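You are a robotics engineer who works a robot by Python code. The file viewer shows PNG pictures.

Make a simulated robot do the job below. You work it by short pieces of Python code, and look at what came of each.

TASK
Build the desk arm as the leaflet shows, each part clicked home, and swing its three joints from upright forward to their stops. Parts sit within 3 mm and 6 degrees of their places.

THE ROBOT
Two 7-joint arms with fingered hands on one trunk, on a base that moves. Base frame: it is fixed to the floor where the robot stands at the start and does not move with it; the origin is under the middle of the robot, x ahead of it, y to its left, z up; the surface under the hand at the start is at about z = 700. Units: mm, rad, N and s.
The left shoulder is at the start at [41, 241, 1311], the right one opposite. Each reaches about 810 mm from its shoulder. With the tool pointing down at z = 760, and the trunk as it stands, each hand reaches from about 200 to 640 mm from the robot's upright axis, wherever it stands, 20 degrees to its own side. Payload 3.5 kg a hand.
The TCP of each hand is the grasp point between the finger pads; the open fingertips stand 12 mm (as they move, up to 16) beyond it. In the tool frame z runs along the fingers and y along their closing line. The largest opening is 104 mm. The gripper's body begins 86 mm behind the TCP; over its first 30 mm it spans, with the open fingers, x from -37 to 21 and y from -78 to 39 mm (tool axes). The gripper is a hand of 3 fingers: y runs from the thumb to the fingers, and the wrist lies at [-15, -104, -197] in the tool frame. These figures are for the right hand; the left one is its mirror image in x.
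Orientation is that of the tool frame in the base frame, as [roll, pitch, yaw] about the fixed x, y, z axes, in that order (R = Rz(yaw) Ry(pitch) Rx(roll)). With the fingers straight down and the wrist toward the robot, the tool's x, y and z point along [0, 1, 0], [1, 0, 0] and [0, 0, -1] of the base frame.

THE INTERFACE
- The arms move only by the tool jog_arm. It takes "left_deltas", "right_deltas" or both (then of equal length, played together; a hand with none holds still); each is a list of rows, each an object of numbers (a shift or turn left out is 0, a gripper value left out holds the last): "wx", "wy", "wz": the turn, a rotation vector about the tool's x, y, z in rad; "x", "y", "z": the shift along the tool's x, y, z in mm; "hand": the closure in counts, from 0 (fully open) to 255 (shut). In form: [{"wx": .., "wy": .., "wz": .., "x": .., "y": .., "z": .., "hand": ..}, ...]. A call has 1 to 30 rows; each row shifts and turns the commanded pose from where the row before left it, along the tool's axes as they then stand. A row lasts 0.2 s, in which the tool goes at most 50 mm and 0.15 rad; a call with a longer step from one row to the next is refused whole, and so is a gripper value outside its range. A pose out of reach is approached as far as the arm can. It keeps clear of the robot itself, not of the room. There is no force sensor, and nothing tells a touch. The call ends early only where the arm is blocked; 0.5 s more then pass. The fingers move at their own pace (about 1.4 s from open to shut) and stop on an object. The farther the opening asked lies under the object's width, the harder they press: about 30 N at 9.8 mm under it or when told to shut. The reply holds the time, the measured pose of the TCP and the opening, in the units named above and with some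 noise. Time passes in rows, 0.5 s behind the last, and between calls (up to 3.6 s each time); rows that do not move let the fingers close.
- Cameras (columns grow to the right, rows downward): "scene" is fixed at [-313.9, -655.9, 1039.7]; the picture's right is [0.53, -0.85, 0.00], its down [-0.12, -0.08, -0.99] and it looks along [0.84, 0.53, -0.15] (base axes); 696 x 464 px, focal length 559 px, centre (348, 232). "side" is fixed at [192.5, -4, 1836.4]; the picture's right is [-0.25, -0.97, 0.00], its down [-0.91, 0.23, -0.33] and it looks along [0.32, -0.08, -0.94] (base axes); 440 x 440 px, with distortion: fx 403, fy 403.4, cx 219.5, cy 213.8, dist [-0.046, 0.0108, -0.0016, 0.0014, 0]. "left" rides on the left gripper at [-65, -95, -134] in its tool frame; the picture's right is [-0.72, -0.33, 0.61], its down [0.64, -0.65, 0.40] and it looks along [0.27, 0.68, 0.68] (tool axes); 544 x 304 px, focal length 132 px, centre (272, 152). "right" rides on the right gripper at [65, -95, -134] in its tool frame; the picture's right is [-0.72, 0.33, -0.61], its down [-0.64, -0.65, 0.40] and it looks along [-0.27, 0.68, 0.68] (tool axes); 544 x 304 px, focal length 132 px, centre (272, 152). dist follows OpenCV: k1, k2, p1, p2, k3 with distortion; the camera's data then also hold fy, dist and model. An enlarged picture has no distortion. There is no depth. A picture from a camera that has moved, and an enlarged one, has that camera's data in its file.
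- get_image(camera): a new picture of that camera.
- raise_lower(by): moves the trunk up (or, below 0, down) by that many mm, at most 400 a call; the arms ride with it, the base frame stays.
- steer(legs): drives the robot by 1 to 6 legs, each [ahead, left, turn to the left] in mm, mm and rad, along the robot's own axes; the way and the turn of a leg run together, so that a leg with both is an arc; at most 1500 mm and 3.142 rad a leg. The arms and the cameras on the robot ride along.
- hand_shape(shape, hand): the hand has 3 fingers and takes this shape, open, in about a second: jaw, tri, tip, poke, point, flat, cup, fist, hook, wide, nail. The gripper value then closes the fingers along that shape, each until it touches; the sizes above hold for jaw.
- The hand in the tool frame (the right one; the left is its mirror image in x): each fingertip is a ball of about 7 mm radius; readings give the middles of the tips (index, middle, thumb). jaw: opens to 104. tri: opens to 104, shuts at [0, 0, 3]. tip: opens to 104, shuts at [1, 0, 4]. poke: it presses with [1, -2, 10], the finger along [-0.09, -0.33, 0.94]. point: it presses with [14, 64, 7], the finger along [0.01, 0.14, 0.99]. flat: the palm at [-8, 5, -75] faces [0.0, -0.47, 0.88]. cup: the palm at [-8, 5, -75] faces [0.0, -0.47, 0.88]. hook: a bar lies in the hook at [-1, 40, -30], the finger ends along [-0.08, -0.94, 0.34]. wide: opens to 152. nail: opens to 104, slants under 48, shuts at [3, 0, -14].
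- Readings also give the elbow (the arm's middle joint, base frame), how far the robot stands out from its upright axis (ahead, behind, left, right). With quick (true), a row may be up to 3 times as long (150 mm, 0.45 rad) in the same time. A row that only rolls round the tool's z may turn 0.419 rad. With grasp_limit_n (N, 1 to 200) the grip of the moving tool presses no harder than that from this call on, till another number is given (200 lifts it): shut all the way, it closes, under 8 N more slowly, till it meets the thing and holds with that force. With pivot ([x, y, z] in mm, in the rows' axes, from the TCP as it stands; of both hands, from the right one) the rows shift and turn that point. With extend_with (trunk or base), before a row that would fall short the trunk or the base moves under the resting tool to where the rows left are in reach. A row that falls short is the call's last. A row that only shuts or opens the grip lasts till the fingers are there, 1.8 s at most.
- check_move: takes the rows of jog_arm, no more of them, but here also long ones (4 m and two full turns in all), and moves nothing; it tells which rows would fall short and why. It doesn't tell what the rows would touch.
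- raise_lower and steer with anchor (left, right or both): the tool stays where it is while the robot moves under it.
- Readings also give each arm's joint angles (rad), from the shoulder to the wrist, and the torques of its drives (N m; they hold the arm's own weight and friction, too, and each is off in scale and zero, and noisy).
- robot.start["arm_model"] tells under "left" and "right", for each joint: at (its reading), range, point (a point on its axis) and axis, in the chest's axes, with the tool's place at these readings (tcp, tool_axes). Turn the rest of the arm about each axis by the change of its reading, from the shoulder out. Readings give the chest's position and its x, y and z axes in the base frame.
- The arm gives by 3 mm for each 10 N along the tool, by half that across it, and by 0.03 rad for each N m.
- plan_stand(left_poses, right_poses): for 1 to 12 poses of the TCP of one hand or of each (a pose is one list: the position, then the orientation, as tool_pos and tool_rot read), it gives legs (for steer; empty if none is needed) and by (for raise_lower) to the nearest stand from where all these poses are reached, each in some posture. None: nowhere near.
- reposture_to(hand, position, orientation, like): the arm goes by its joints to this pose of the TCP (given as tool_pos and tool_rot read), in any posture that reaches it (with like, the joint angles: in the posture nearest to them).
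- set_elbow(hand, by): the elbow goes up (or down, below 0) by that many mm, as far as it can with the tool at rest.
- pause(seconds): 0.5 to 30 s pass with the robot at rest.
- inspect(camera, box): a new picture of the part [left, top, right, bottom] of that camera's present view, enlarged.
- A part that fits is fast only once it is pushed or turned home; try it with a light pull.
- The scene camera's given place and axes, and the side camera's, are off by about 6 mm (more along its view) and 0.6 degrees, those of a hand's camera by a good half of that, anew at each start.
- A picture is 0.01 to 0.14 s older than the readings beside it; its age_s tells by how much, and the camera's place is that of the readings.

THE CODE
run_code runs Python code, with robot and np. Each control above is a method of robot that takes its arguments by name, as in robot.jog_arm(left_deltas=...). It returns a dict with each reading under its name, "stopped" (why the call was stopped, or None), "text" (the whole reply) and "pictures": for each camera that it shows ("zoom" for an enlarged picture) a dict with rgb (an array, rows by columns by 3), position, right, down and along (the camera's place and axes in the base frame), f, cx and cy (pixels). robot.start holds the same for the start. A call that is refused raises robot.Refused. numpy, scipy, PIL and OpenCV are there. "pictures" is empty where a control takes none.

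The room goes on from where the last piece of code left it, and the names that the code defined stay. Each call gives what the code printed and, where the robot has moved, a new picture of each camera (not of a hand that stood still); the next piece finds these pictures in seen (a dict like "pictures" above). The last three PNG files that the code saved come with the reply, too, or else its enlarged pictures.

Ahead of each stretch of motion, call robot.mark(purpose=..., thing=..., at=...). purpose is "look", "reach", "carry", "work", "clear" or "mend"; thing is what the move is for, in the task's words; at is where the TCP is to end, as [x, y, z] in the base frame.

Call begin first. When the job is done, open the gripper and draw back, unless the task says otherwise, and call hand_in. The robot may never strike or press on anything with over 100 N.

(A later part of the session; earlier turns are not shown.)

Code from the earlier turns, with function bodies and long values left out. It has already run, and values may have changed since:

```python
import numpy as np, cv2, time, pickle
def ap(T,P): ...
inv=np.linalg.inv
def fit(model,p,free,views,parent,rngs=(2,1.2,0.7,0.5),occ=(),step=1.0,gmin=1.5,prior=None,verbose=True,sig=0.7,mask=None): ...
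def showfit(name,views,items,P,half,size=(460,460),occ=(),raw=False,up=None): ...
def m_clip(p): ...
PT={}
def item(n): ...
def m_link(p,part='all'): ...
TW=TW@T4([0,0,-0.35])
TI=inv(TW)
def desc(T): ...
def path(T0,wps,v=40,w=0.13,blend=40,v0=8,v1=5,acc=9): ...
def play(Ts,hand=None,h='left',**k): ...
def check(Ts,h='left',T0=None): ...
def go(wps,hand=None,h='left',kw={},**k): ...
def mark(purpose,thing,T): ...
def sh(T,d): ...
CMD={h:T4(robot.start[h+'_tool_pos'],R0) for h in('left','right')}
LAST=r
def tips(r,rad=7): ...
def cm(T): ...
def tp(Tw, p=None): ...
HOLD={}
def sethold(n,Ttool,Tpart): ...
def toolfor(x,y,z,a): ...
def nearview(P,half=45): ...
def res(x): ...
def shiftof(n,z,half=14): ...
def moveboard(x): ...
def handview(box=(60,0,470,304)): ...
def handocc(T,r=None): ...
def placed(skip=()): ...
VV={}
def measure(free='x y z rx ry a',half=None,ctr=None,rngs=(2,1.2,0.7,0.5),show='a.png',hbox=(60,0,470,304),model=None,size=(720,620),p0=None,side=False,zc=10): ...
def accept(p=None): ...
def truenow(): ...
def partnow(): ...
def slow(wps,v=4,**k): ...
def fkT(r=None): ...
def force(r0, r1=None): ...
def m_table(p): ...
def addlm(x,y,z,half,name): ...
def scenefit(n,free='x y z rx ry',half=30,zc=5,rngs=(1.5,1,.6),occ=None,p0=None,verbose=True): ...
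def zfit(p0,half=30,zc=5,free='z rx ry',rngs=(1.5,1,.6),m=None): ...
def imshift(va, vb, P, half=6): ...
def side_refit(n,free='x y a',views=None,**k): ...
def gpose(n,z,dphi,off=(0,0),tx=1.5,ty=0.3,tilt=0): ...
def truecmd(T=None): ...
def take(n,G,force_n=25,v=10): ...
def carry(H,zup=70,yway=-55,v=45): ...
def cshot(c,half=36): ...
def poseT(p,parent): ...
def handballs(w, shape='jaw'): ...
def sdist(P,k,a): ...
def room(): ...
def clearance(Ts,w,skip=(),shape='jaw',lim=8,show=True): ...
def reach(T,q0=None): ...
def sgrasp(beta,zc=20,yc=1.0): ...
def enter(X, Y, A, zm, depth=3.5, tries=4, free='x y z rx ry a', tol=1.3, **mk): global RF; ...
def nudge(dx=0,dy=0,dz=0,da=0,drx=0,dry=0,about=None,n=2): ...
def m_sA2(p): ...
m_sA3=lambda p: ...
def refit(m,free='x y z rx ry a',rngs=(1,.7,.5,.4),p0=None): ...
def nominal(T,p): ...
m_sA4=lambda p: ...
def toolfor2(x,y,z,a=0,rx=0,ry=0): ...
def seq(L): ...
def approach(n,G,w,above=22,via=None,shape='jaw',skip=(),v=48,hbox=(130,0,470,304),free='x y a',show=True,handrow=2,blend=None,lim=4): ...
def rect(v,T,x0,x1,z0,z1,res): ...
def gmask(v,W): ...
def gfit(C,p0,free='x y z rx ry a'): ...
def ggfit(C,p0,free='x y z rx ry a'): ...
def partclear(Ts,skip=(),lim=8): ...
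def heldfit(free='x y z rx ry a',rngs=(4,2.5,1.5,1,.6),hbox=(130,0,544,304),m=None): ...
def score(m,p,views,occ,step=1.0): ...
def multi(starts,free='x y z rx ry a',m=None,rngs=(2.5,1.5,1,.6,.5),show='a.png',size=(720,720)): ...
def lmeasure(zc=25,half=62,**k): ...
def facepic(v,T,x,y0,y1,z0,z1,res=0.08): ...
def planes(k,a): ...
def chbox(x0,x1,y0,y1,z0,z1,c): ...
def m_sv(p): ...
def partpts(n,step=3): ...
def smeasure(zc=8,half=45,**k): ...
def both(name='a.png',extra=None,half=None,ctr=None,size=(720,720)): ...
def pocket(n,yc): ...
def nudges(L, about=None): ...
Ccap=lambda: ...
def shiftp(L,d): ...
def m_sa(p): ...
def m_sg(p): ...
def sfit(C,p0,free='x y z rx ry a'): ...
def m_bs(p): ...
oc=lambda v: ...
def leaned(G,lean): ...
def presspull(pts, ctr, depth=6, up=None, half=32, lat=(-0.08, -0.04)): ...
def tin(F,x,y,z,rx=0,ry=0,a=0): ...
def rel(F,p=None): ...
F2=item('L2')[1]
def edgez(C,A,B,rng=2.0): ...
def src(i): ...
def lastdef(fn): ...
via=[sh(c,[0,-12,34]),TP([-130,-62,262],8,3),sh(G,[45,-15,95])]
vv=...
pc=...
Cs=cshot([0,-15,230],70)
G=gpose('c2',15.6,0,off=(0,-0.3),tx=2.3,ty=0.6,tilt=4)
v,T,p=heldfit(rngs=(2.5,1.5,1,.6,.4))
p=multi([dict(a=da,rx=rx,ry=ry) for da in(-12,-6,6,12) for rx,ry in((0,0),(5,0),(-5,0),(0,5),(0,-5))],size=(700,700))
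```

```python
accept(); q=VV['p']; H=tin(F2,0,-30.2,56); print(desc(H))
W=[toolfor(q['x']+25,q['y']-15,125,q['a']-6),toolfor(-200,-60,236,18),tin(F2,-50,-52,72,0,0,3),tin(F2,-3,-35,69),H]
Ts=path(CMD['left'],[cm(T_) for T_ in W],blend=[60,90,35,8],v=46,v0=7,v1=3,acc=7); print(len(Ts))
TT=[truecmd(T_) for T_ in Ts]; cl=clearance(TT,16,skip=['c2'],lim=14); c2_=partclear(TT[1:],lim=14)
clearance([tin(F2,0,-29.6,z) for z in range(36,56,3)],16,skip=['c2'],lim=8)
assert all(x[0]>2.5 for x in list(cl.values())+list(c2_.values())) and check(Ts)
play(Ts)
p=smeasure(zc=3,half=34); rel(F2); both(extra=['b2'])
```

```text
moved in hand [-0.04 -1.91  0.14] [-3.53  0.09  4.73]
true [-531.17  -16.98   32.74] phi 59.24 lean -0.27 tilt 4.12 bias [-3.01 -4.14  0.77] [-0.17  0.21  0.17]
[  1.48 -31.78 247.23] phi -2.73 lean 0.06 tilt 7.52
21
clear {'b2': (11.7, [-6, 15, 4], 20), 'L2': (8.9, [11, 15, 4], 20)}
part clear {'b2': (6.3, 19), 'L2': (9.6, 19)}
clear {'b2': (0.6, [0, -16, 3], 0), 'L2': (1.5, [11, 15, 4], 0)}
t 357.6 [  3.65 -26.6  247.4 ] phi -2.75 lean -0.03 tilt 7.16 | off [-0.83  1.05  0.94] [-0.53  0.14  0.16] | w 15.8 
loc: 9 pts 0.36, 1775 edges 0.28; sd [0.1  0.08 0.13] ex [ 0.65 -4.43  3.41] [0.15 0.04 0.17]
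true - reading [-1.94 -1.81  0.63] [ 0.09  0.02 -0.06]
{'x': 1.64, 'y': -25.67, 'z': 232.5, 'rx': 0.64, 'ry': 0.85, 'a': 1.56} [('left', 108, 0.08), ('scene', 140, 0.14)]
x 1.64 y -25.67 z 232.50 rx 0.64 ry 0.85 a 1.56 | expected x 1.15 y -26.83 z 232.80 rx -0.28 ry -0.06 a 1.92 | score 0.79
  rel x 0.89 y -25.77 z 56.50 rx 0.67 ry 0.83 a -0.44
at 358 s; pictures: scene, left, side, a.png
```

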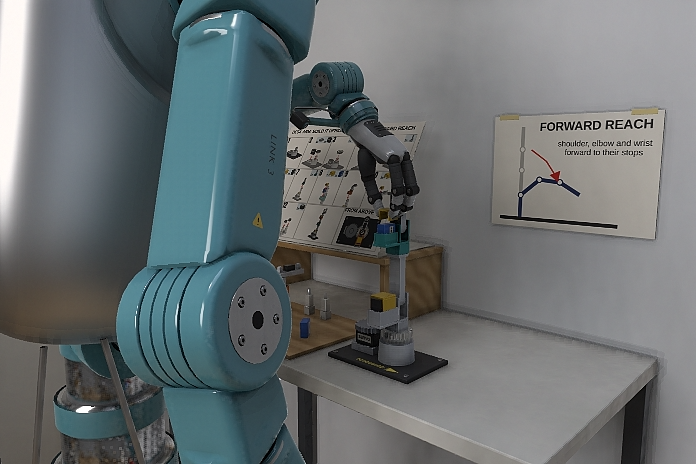

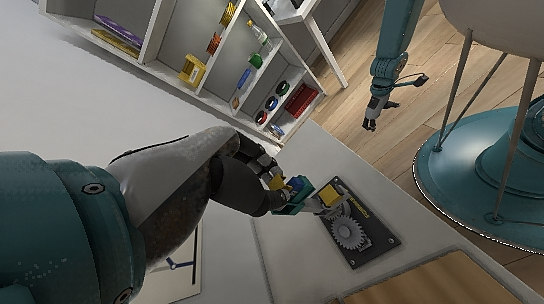

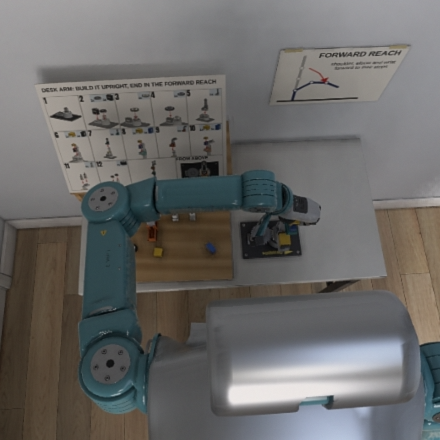

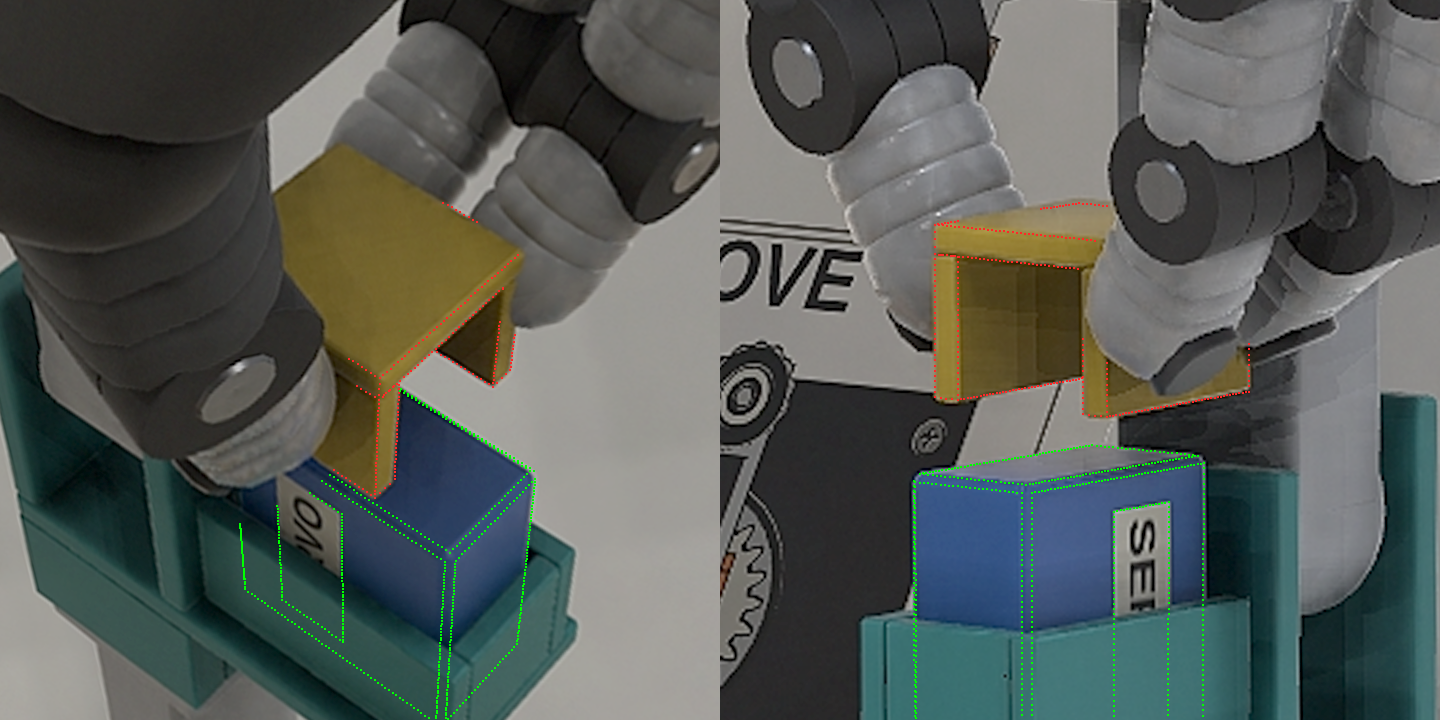

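```python
accept(); RF=LAST; Y=-29.6
slow([tin(F2,0.2,Y-0.3,53.2),tin(F2,0.2,Y-0.3,51.3)],v=3,blend=1); print('F',force(RF))
p=smeasure(zc=3,half=34); q=rel(F2); both(extra=['b2'])
```

```text
moved in hand [ 0.52  1.15 -0.29] [ 0.94  0.88 -0.36]
true [  1.71 -28.41 248.03] phi -2.81 lean -0.01 tilt 7.25 bias [-2.78 -0.77  1.57] [-0.44  0.15  0.09]
t 358.6 [  3.74 -31.87 240.5 ] phi -2.29 lean -0.94 tilt 7.11 | off [ 0.   -0.25 -0.79] [0.01 0.08 0.18] | w 15.8 
F [ 0.35  0.44 -0.29]
loc: 9 pts 0.42, 1731 edges 0.28; sd [0.1  0.08 0.13] ex [ 0.9  -4.96  1.93] [0.19 0.02 0.12]
true - reading [-1.77 -0.83  1.33] [-0.   -0.06 -0.02]
{'x': 2.0, 'y': -30.2, 'z': 226.5, 'rx': -0.78, 'ry': 0.26, 'a': 1.84} [('left', 114, 0.09), ('scene', 137, 0.11)]
x 2.00 y -30.20 z 226.50 rx -0.78 ry 0.26 a 1.84 | expected x 2.13 y -30.02 z 226.28 rx 0.44 ry -0.13 a 2.07 | score 0.80
  rel x 1.09 y -30.31 z 50.50 rx -0.77 ry 0.29 a -0.16
at 359 s; pictures: scene, left, side, a.png
```

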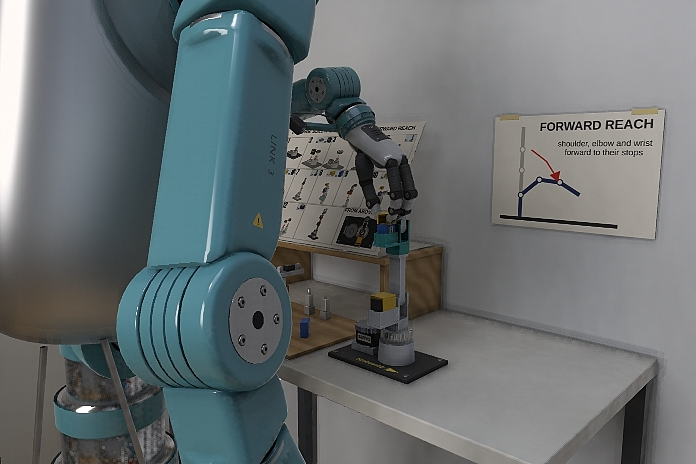

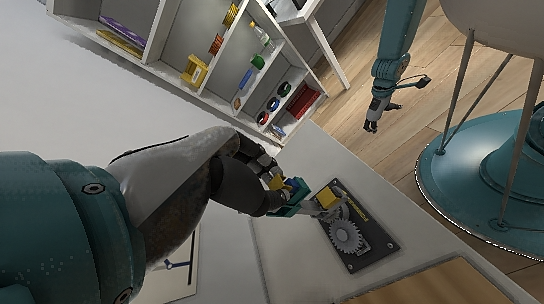

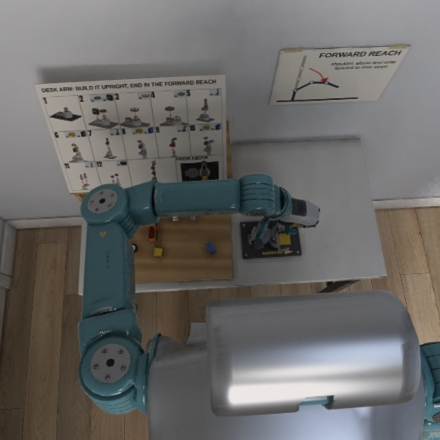

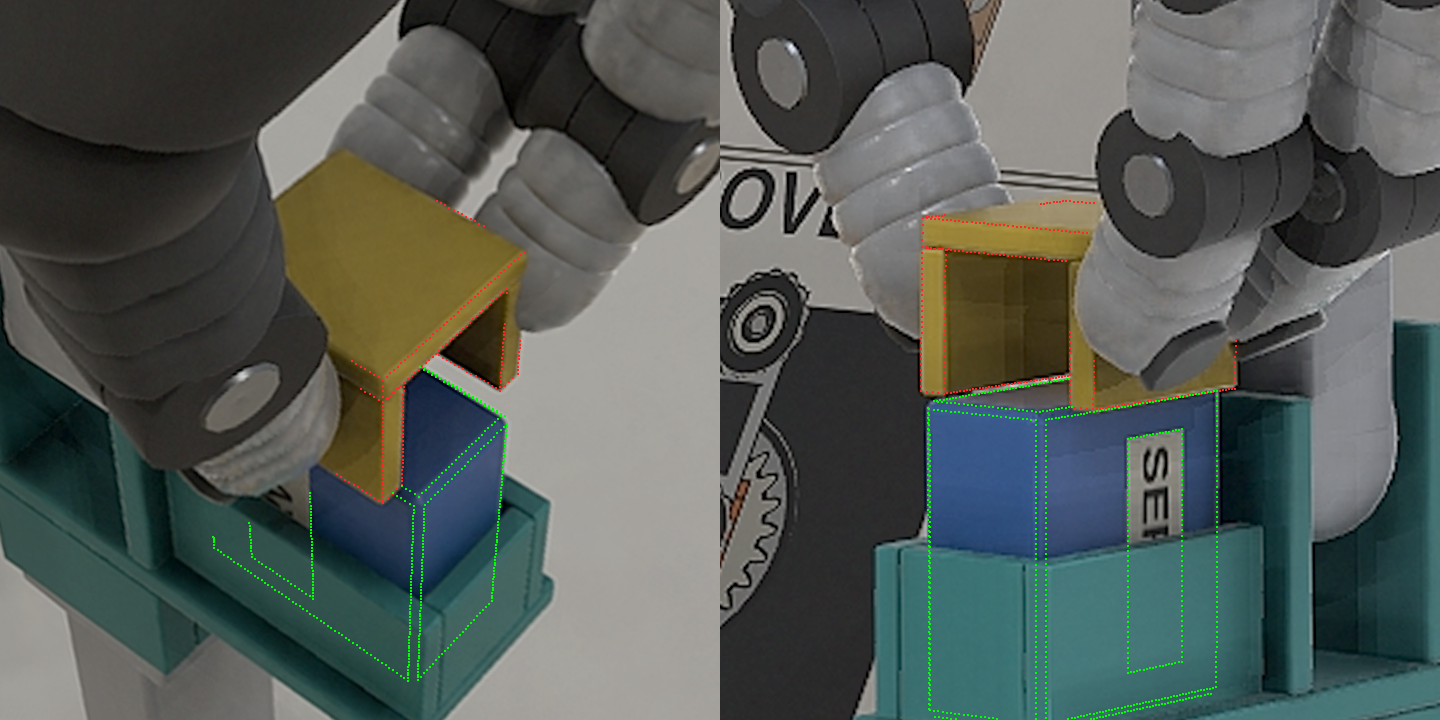

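```python
accept(); RF=LAST
nudges([(-0.3,0.3,-0.3,0,3.5),(-1.6,0.6,-0.6,0.3,3.5),(-2.1,0.7,-2.0,0.5,2.2),(-2.0,0.7,-4,0.6,0.5),(-1.8,0.7,-6.5,0.6,-0.3)]); print('F',force(RF))
p=smeasure(zc=8,half=34); q=rel(F2); both(extra=['b2'])
```

```text
moved in hand [-0.14 -0.17  0.22] [-1.21  0.43 -0.22]
true [  1.96 -32.71 241.83] phi -2.31 lean -1.00 tilt 7.10 bias [-1.77 -1.08  0.54] [0.   0.02 0.16]
t 360.0 [  0.63 -32.66 234.3 ] phi -2.21 lean -1.17 tilt 7.62 | off [-1.22 -1.58 -0.46] [-0.09  0.14  0.27] | w 15.9 
F [-0.86 -0.95  0.49]
loc: 9 pts 0.62, 1668 edges 0.27; sd [0.11 0.09 0.14] ex [ 1.62 -3.48  1.57] [-0.08 -0.08  0.08]
true - reading [-0.29 -0.44  0.97] [-0.   -0.01 -0.05]
{'x': 0.66, 'y': -29.98, 'z': 219.82, 'rx': 0.6, 'ry': 0.22, 'a': 0.84} [('left', 92, 0.12), ('scene', 106, 0.11)]
x 0.66 y -29.98 z 219.82 rx 0.60 ry 0.22 a 0.84 | expected x 0.42 y -30.46 z 219.97 rx -0.27 ry 0.07 a 1.90 | score 0.74
  rel x -0.24 y -30.04 z 43.82 rx 0.60 ry 0.20 a -1.16
at 360 s; pictures: scene, left, side, a.png
```

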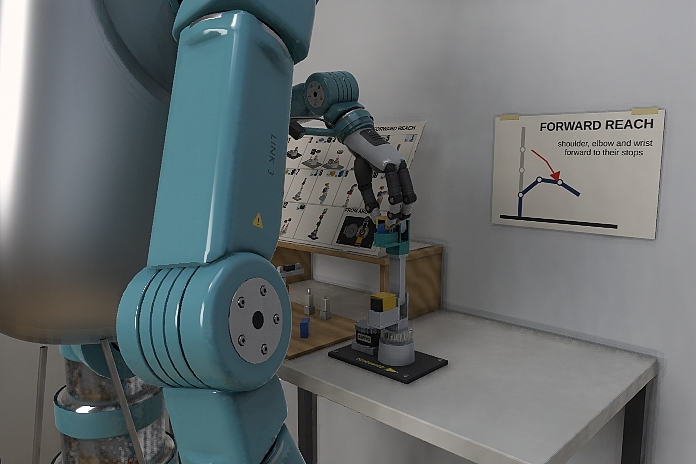

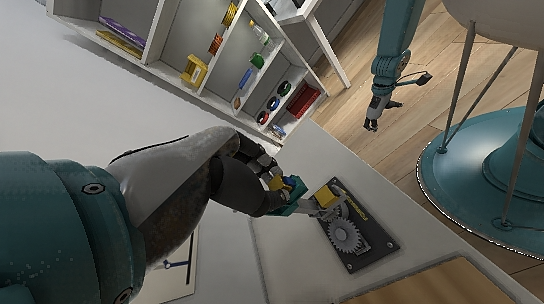

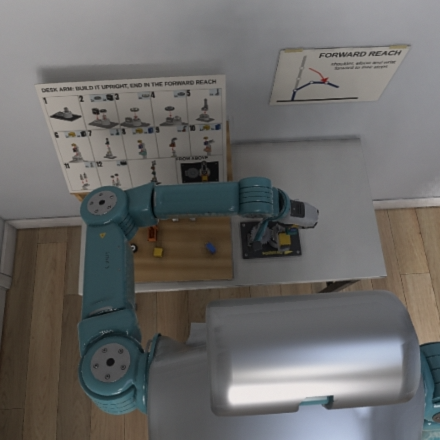

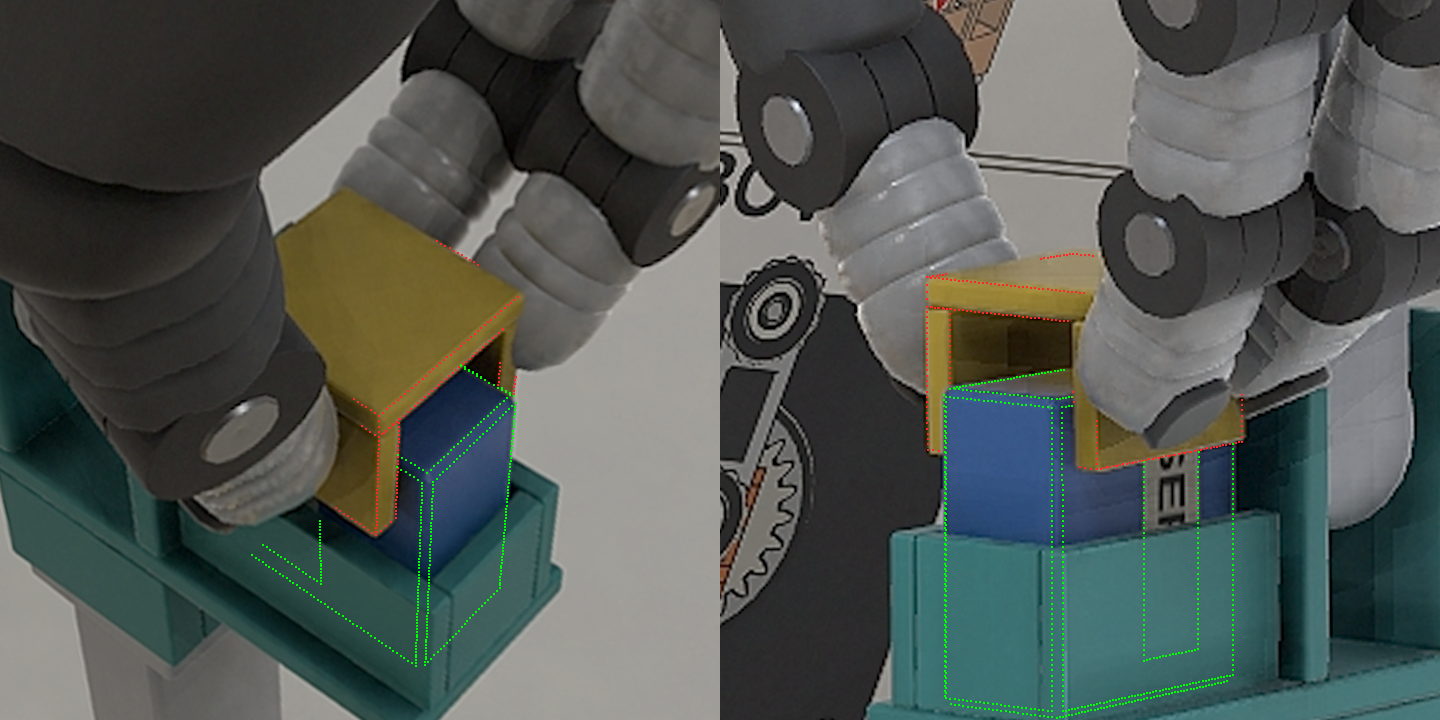

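```python
accept(); RF=LAST; Y=-29.6; mark('work','small clip',tin(F2,0,Y,36.4))
slow([tin(F2,-0.1,Y,41),tin(F2,-0.1,Y,35.8)],v=3,blend=1,hand={1:255},kw=dict(grasp_limit_n=14)); print('F',force(RF),LAST['left_fingertips'])
p=smeasure(zc=10,half=34); q=rel(F2); both(extra=['b2'])
```

```text
moved in hand [ 0.25  0.47 -0.15] [ 0.86  0.13 -1.06]
true [  0.33 -33.1  235.27] phi -2.27 lean -1.18 tilt 7.62 bias [-1.52 -2.02  0.51] [-0.09  0.13  0.21]
t 360.9 [  1.63 -30.44 228.3 ] phi -1.41 lean -1.28 tilt 6.93 | off [-0.35  0.05  1.53] [-0.18  0.26 -0.11] | w 16.5 
F [-2.11  0.65 -2.54] [[-6.5, 15.6, 2.7], [12.3, 15.2, 3.9], [0.8, -15.5, 3.5]]
loc: 8 pts 0.47, 1656 edges 0.28; sd [0.1  0.08 0.14] ex [ 0.15 -5.03  3.67] [ 0.09 -0.07  0.19]
true - reading [-1.07 -2.41  0.5 ] [0.02 0.04 0.05]
{'x': 0.82, 'y': -29.86, 'z': 213.72, 'rx': 1.08, 'ry': 0.67, 'a': 2.03} [('left', 89, 0.09), ('scene', 109, 0.11)]
x 0.82 y -29.86 z 213.72 rx 1.08 ry 0.67 a 2.03 | expected x 0.85 y -29.91 z 213.31 rx -0.08 ry 0.17 a 1.72 | score 0.74
  rel x -0.08 y -29.93 z 37.72 rx 1.11 ry 0.63 a 0.03
at 361 s; pictures: scene, left, side, a.png
```

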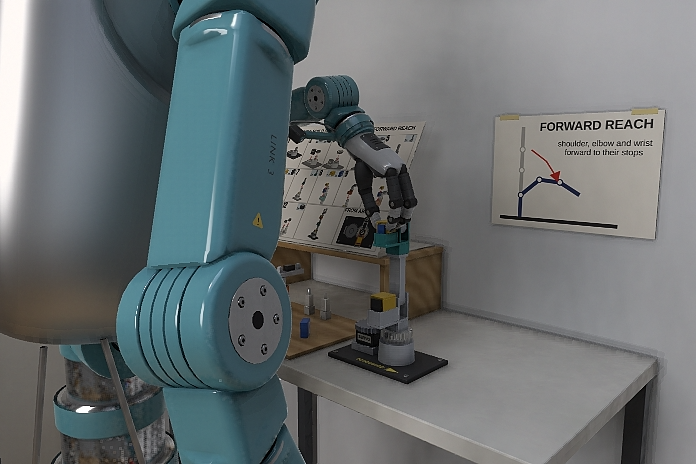

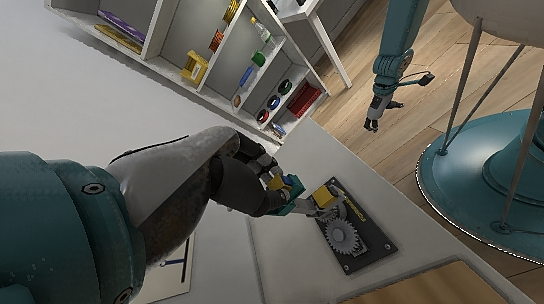

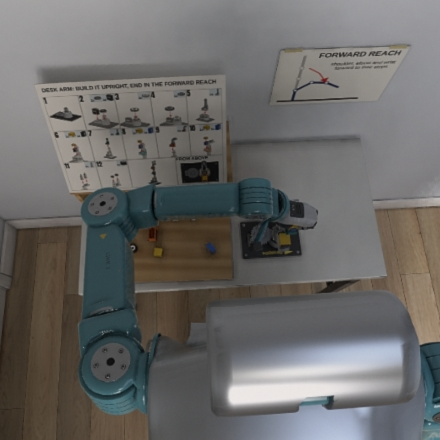

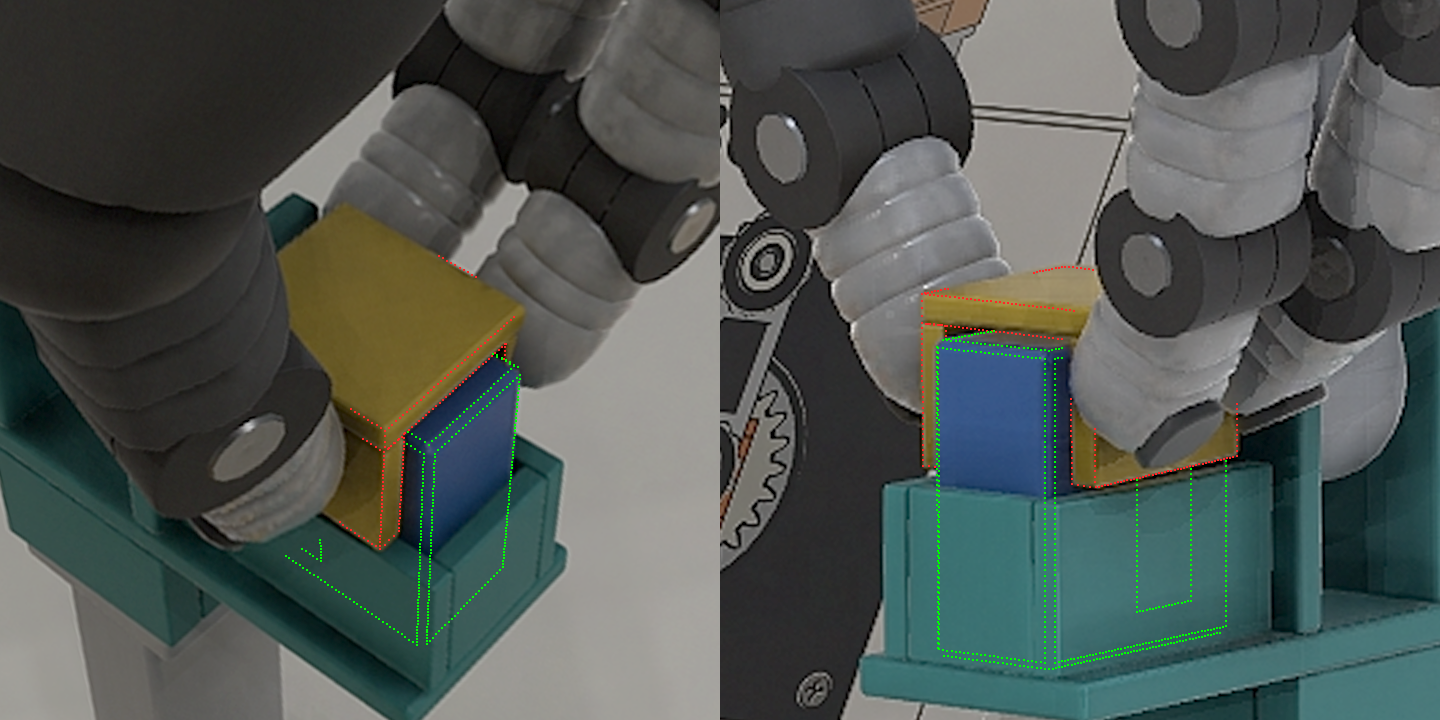

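```python
ptsb=[ap(TI@F2,[-10.2,-40.8,53]),ap(TI@F2,[-9,-40.8,37.5]),ap(TI@F2,[-10.4,-47.3,35])]
CC=presspull(ptsb,[0,-30,218],depth=5.5,up=4.6,half=30,lat=(-0.08,-0.03)); print(force(RF))
p=smeasure(zc=10,half=34); q=rel(F2); showfit('a.png',list(CC),[],ap(TW,[0,-32,220]),22,(500,560))
for C_ in CC: print('top',edgez(C_,ap(F2,[-9,-40.8,53.3]),ap(F2,[-1,-40.8,53.3]),1.3),'pocket top',edgez(C_,ap(F2,[-6,-47.3,36.4]),ap(F2,[2,-47.3,36.4]),0.8))
```

```text
t 361.5 [  1.43 -29.36 226.  ] phi -1.43 lean -1.45 tilt 6.99 | off [-0.11  1.29  4.73] [-0.13  0.09 -0.13] | w 16.4 
  press F [ 0.69 -0.08 -7.34] [(array([ 1.53, -0.83]), 0.66), (array([-0.05, -0.14]), 0.94), (array([-0.06, -0.07]), 0.99)]
t 362.3 [  1.52 -30.36 227.9 ] phi -1.27 lean -1.11 tilt 6.70 | off [-0.46  0.13 -3.47] [-0.41  0.44  0.03] | w 16.3 
  pull F [-2.53 -1.95  7.84] [(array([-1.9 ,  0.61]), 0.78), (array([0.03, 0.09]), 0.96), (array([-0.06,  0.1 ]), 0.99)]
[-4.64 -1.29  5.3 ]
loc: 8 pts 0.48, 1665 edges 0.26; sd [0.1  0.08 0.14] ex [ 1.07 -4.04  1.63] [ 0.03 -0.1   0.11]
true - reading [-1.33 -2.24  0.63] [ 0.12  0.03 -0.01]
{'x': 0.86, 'y': -29.95, 'z': 213.01, 'rx': -0.78, 'ry': 0.66, 'a': 2.05} [('left', 89, 0.06), ('scene', 105, 0.12)]
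x 0.86 y -29.95 z 213.01 rx -0.78 ry 0.66 a 2.05 | expected x 0.43 y -29.69 z 213.03 rx -0.21 ry 0.34 a 1.80 | score 0.77
  rel x -0.03 y -30.02 z 37.01 rx -0.76 ry 0.69 a 0.05
top [0.02 0.17] pocket top [0.07 0.56]
top [0.04 0.42] pocket top [0.06 0.5 ]
top [-0.02 -0.2 ] pocket top [0.07 0.59]
at 362 s; pictures: scene, side, a.png
```

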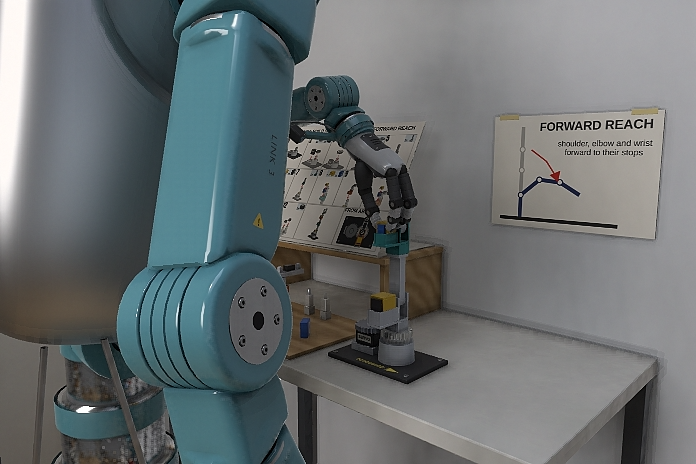

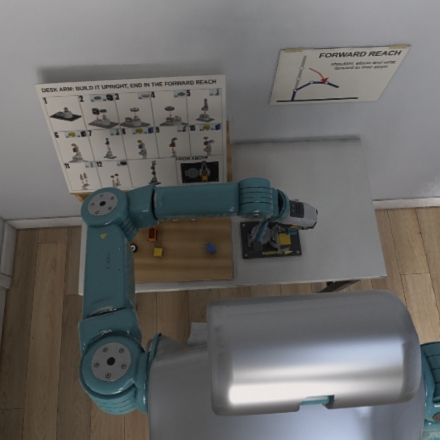

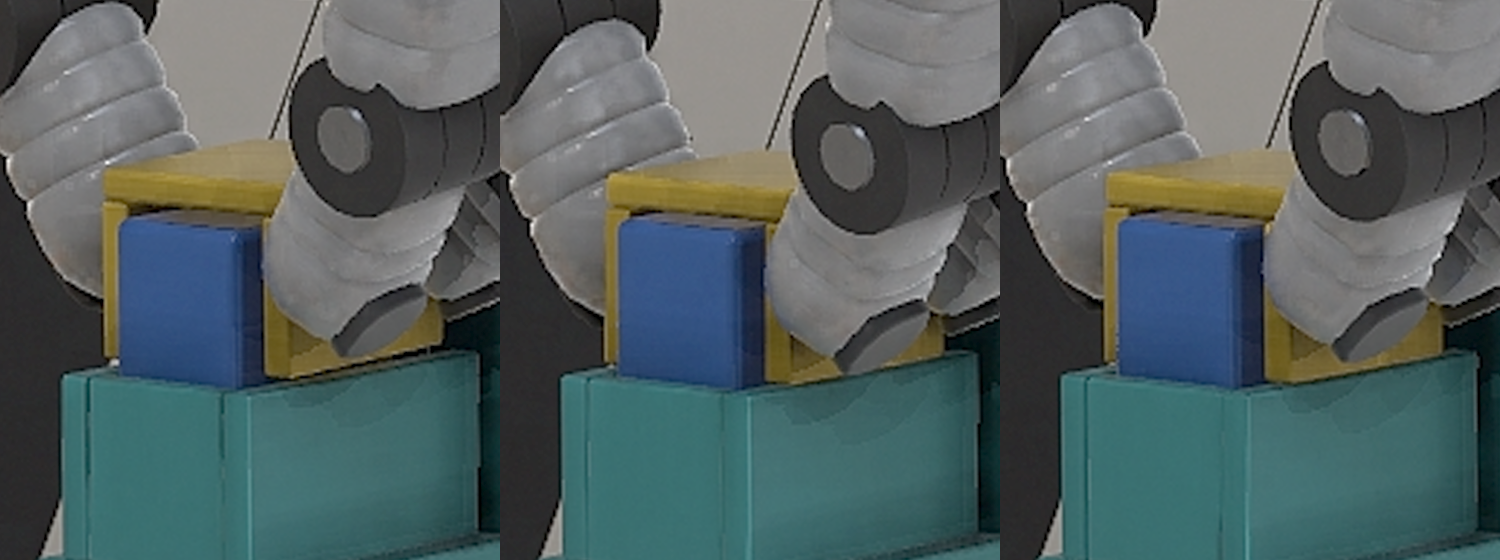

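```python
play([sh(CMD['left'],[1.2,0.2,1.3])]); C=cshot([0,-30,218],30); print(force(RF))
PP=[ap(F2,[-9,-40.8,37.5]),ap(F2,[9,-40.8,37.5]),ap(F2,[-10.4,-47.3,35])]
print([imshift(CC[1],C,q_,3) for q_ in PP])
showfit('a.png',[CC[1],CC[2],C],[],ap(TW,[0,-32,220]),22,(500,560))
```

```text
t 362.9 [  2.26 -30.01 231.2 ] phi -1.29 lean -1.23 tilt 6.82 | off [-0.91  0.27 -1.47] [-0.3   0.32  0.01] | w 16.3 
[-0.62  0.42  1.47]
[(array([0.73, 0.12]), 0.78), None, (array([-0.02,  0.14]), 0.99)]
at 363 s; pictures: scene, left, side, a.png
```

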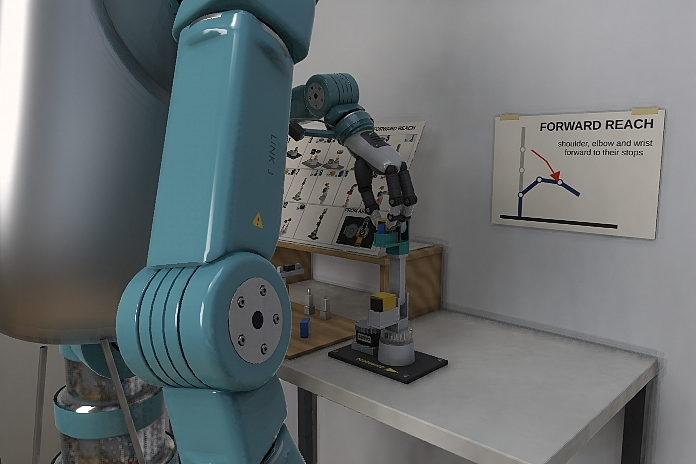

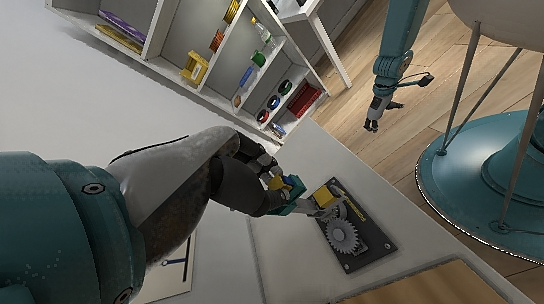

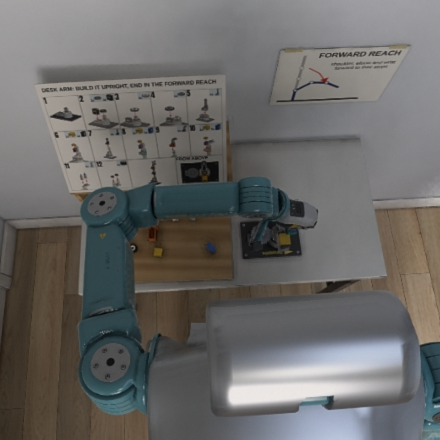

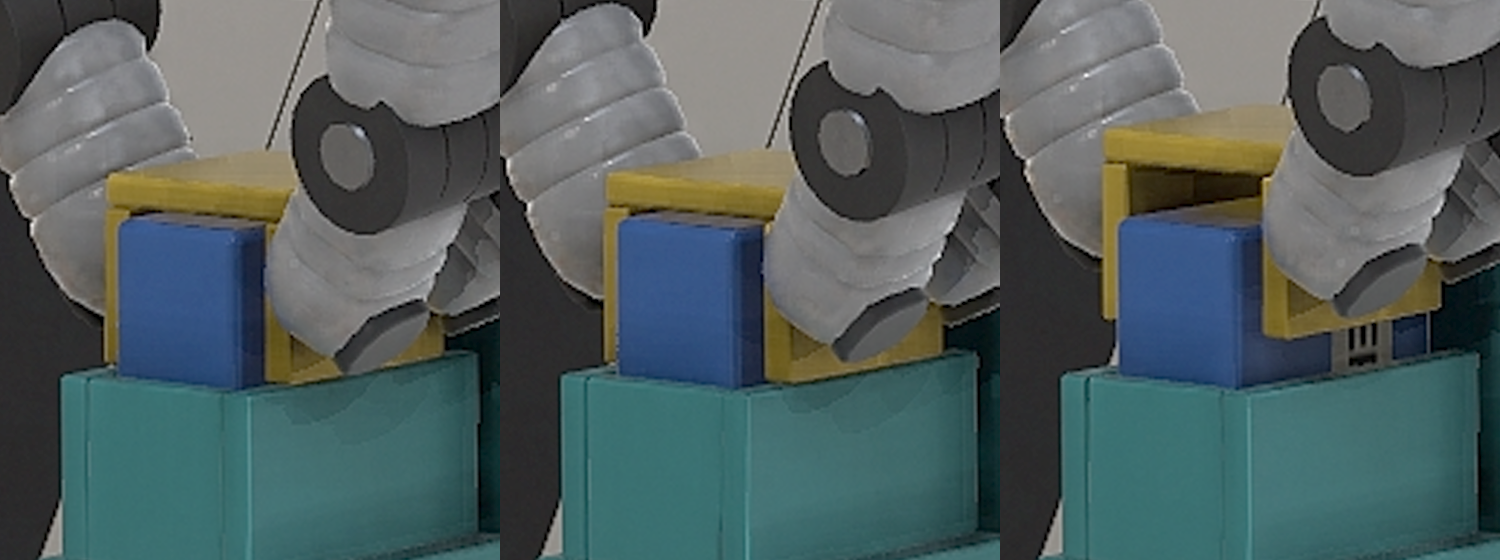

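```python
p=smeasure(zc=10,half=34,show=None); q=rel(F2); accept(); mark('mend','small clip',tin(F2,0,Y,36.4))
slow([tin(F2,0.0,-29.5,47.5)],v=4); RF=LAST
p=smeasure(zc=8,half=34,show=None); q=rel(F2); accept()
slow([tin(F2,-0.1,-29.4,42),tin(F2,-0.1,-29.4,35.8)],v=3,blend=1); print('F',force(RF),LAST['left_fingertips'])
p=smeasure(zc=10,half=34); q=rel(F2); both(extra=['b2'])
```

```text
loc: 8 pts 0.57, 1696 edges 0.27; sd [0.11 0.09 0.14] ex [ 0.99 -4.64  2.8 ] [ 0.09 -0.15  0.12]
true - reading [-2.2  -2.8   1.27] [ 0.05  0.06 -0.02]
{'x': 0.73, 'y': -30.09, 'z': 217.11, 'rx': -0.4, 'ry': 1.38, 'a': 2.07} [('left', 72, 0.15), ('scene', 106, 0.1)]
x 0.73 y -30.09 z 217.11 rx -0.40 ry 1.38 a 2.07 | expected x 0.33 y -29.89 z 216.97 rx -0.16 ry 0.26 a 1.77 | score 0.76
  rel x -0.17 y -30.15 z 41.11 rx -0.35 ry 1.39 a 0.07
moved in hand [ 0.4  -0.21  0.14] [-0.21  1.13  0.3 ]
true [  0.07 -32.82 232.47] phi -1.31 lean -1.16 tilt 6.87 bias [-3.11 -2.53 -0.21] [-0.25  0.38 -0.01]
t 363.7 [  2.18 -29.01 238.5 ] phi -1.32 lean -2.70 tilt 7.40 | off [-0.78  0.73 -0.52] [-0.16  0.21  0.07] | w 16.3 
loc: 9 pts 0.50, 1712 edges 0.29; sd [0.1  0.08 0.14] ex [ 0.6  -5.28  3.3 ] [ 0.01 -0.05  0.21]
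true - reading [-1.99 -2.67  0.24] [-0.06  0.04 -0.08]
{'x': 1.19, 'y': -28.89, 'z': 223.65, 'rx': 0.46, 'ry': 0.08, 'a': 2.21} [('left', 83, 0.1), ('scene', 114, 0.09)]
x 1.19 y -28.89 z 223.65 rx 0.46 ry 0.08 a 2.21 | expected x 1.26 y -28.84 z 223.43 rx 0.03 ry -0.13 a 2.01 | score 0.76
  rel x 0.33 y -28.96 z 47.65 rx 0.46 ry 0.07 a 0.21
moved in hand [-0.07 -0.05  0.23] [0.43 0.2  0.2 ]
true [  0.18 -31.68 238.74] phi -1.39 lean -2.66 tilt 7.34 bias [-2.77 -1.94 -0.28] [-0.21  0.25 -0.  ]
t 365.0 [  1.1  -30.34 227.  ] phi -1.34 lean -3.04 tilt 6.94 | off [-1.4  -0.27 -0.19] [-0.16 -0.04  0.24] | w 16.4 
F [ 1.69  0.54 -6.32] [[-5.8, 15.1, 3.9], [11.2, 14.1, 4.3], [-0.8, -13.9, 3.1]]
loc: 8 pts 0.46, 1579 edges 0.27; sd [0.1  0.09 0.12] ex [-0.06 -4.56  2.69] [ 0.   -0.05  0.04]
true - reading [-0.96 -1.49  1.81] [ 0.12 -0.01 -0.04]
{'x': 1.1, 'y': -29.1, 'z': 213.8, 'rx': 0.84, 'ry': -0.27, 'a': 1.93} [('left', 72, 0.11), ('scene', 103, 0.12)]
x 1.10 y -29.10 z 213.80 rx 0.84 ry -0.27 a 1.93 | expected x 1.25 y -29.11 z 213.72 rx 0.17 ry -0.30 a 2.20 | score 0.73
  rel x 0.23 y -29.18 z 37.80 rx 0.83 ry -0.30 a -0.07
at 365 s; pictures: scene, left, side, a.png
```

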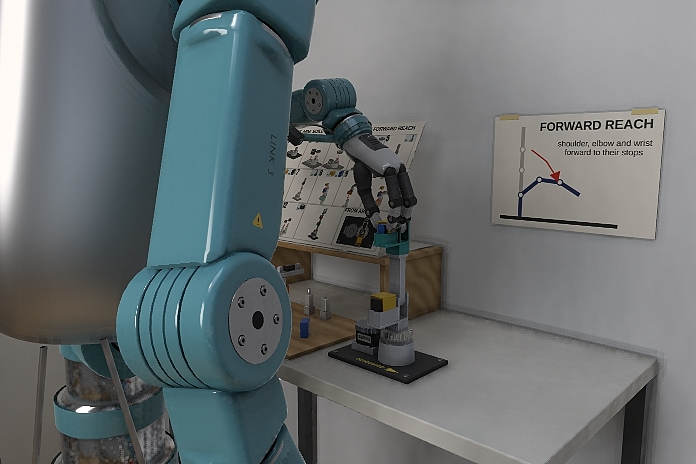

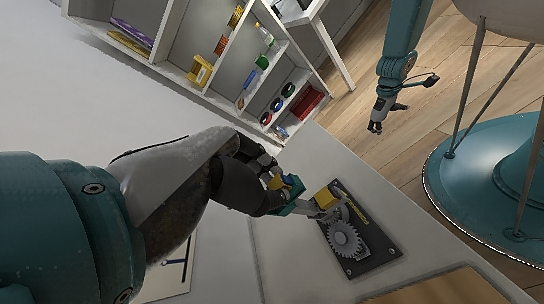

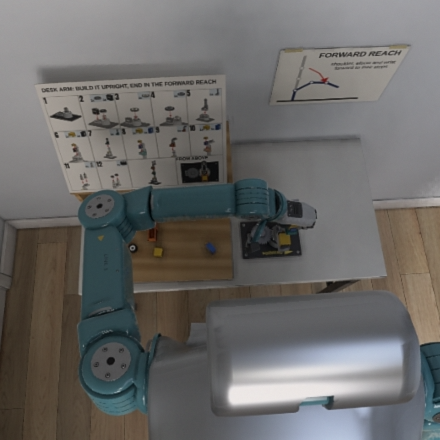

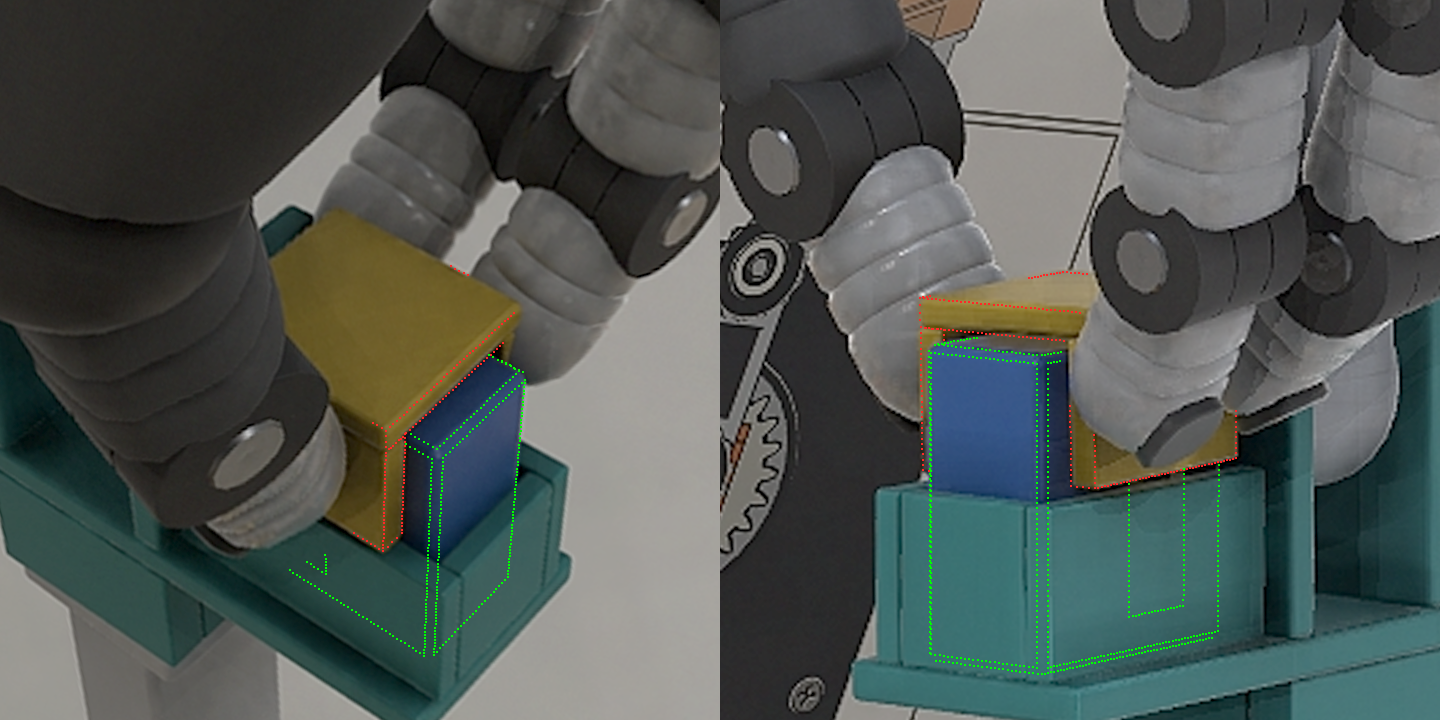

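```python
RT=LAST
CC=presspull(ptsb,[0,-30,218],depth=7.5,up=3.8,half=30,lat=(-0.1,-0.05)); print(force(RF))
p=smeasure(zc=10,half=34); q=rel(F2); showfit('a.png',list(CC),[],ap(TW,[0,-32,220]),22,(500,560))
```

```text
t 366.0 [  1.87 -30.09 225.4 ] phi -1.47 lean -3.16 tilt 7.00 | off [0.12 0.35 5.71] [-0.11 -0.16  0.11] | w 16.3 
  press F [ 1.05  0.85 -8.9 ] [(array([-0.17, -1.96]), 0.68), (array([-0.44, -0.34]), 0.84), (array([ 0.02, -0.09]), 1.0)]
t 366.9 [  1.71 -28.69 228.5 ] phi -1.51 lean -2.71 tilt 6.54 | off [-0.8   1.37 -2.49] [-0.56  0.31  0.05] | w 15.0 
  pull F [-2.07 -0.64  9.38] [(array([-1.71,  0.79]), 0.68), (array([0.05, 0.12]), 0.85), (array([-0.03,  0.17]), 1.0)]
[-0.42 -0.1   3.07]
loc: 8 pts 0.41, 1598 edges 0.29; sd [0.1  0.08 0.16] ex [ 1.95 -4.6   2.62] [ 0.06 -0.12  0.09]
true - reading [-1.45 -3.26  0.09] [0.14 0.06 0.06]
{'x': 0.87, 'y': -29.83, 'z': 213.05, 'rx': -1.22, 'ry': 0.5, 'a': 2.43} [('left', 85, 0.14), ('scene', 111, 0.12)]
x 0.87 y -29.83 z 213.05 rx -1.22 ry 0.50 a 2.43 | expected x 1.26 y -29.33 z 213.47 rx -0.20 ry 0.12 a 2.12 | score 0.75
  rel x -0.02 y -29.90 z 37.05 rx -1.20 ry 0.55 a 0.43
at 367 s; pictures: scene, side, a.png
```

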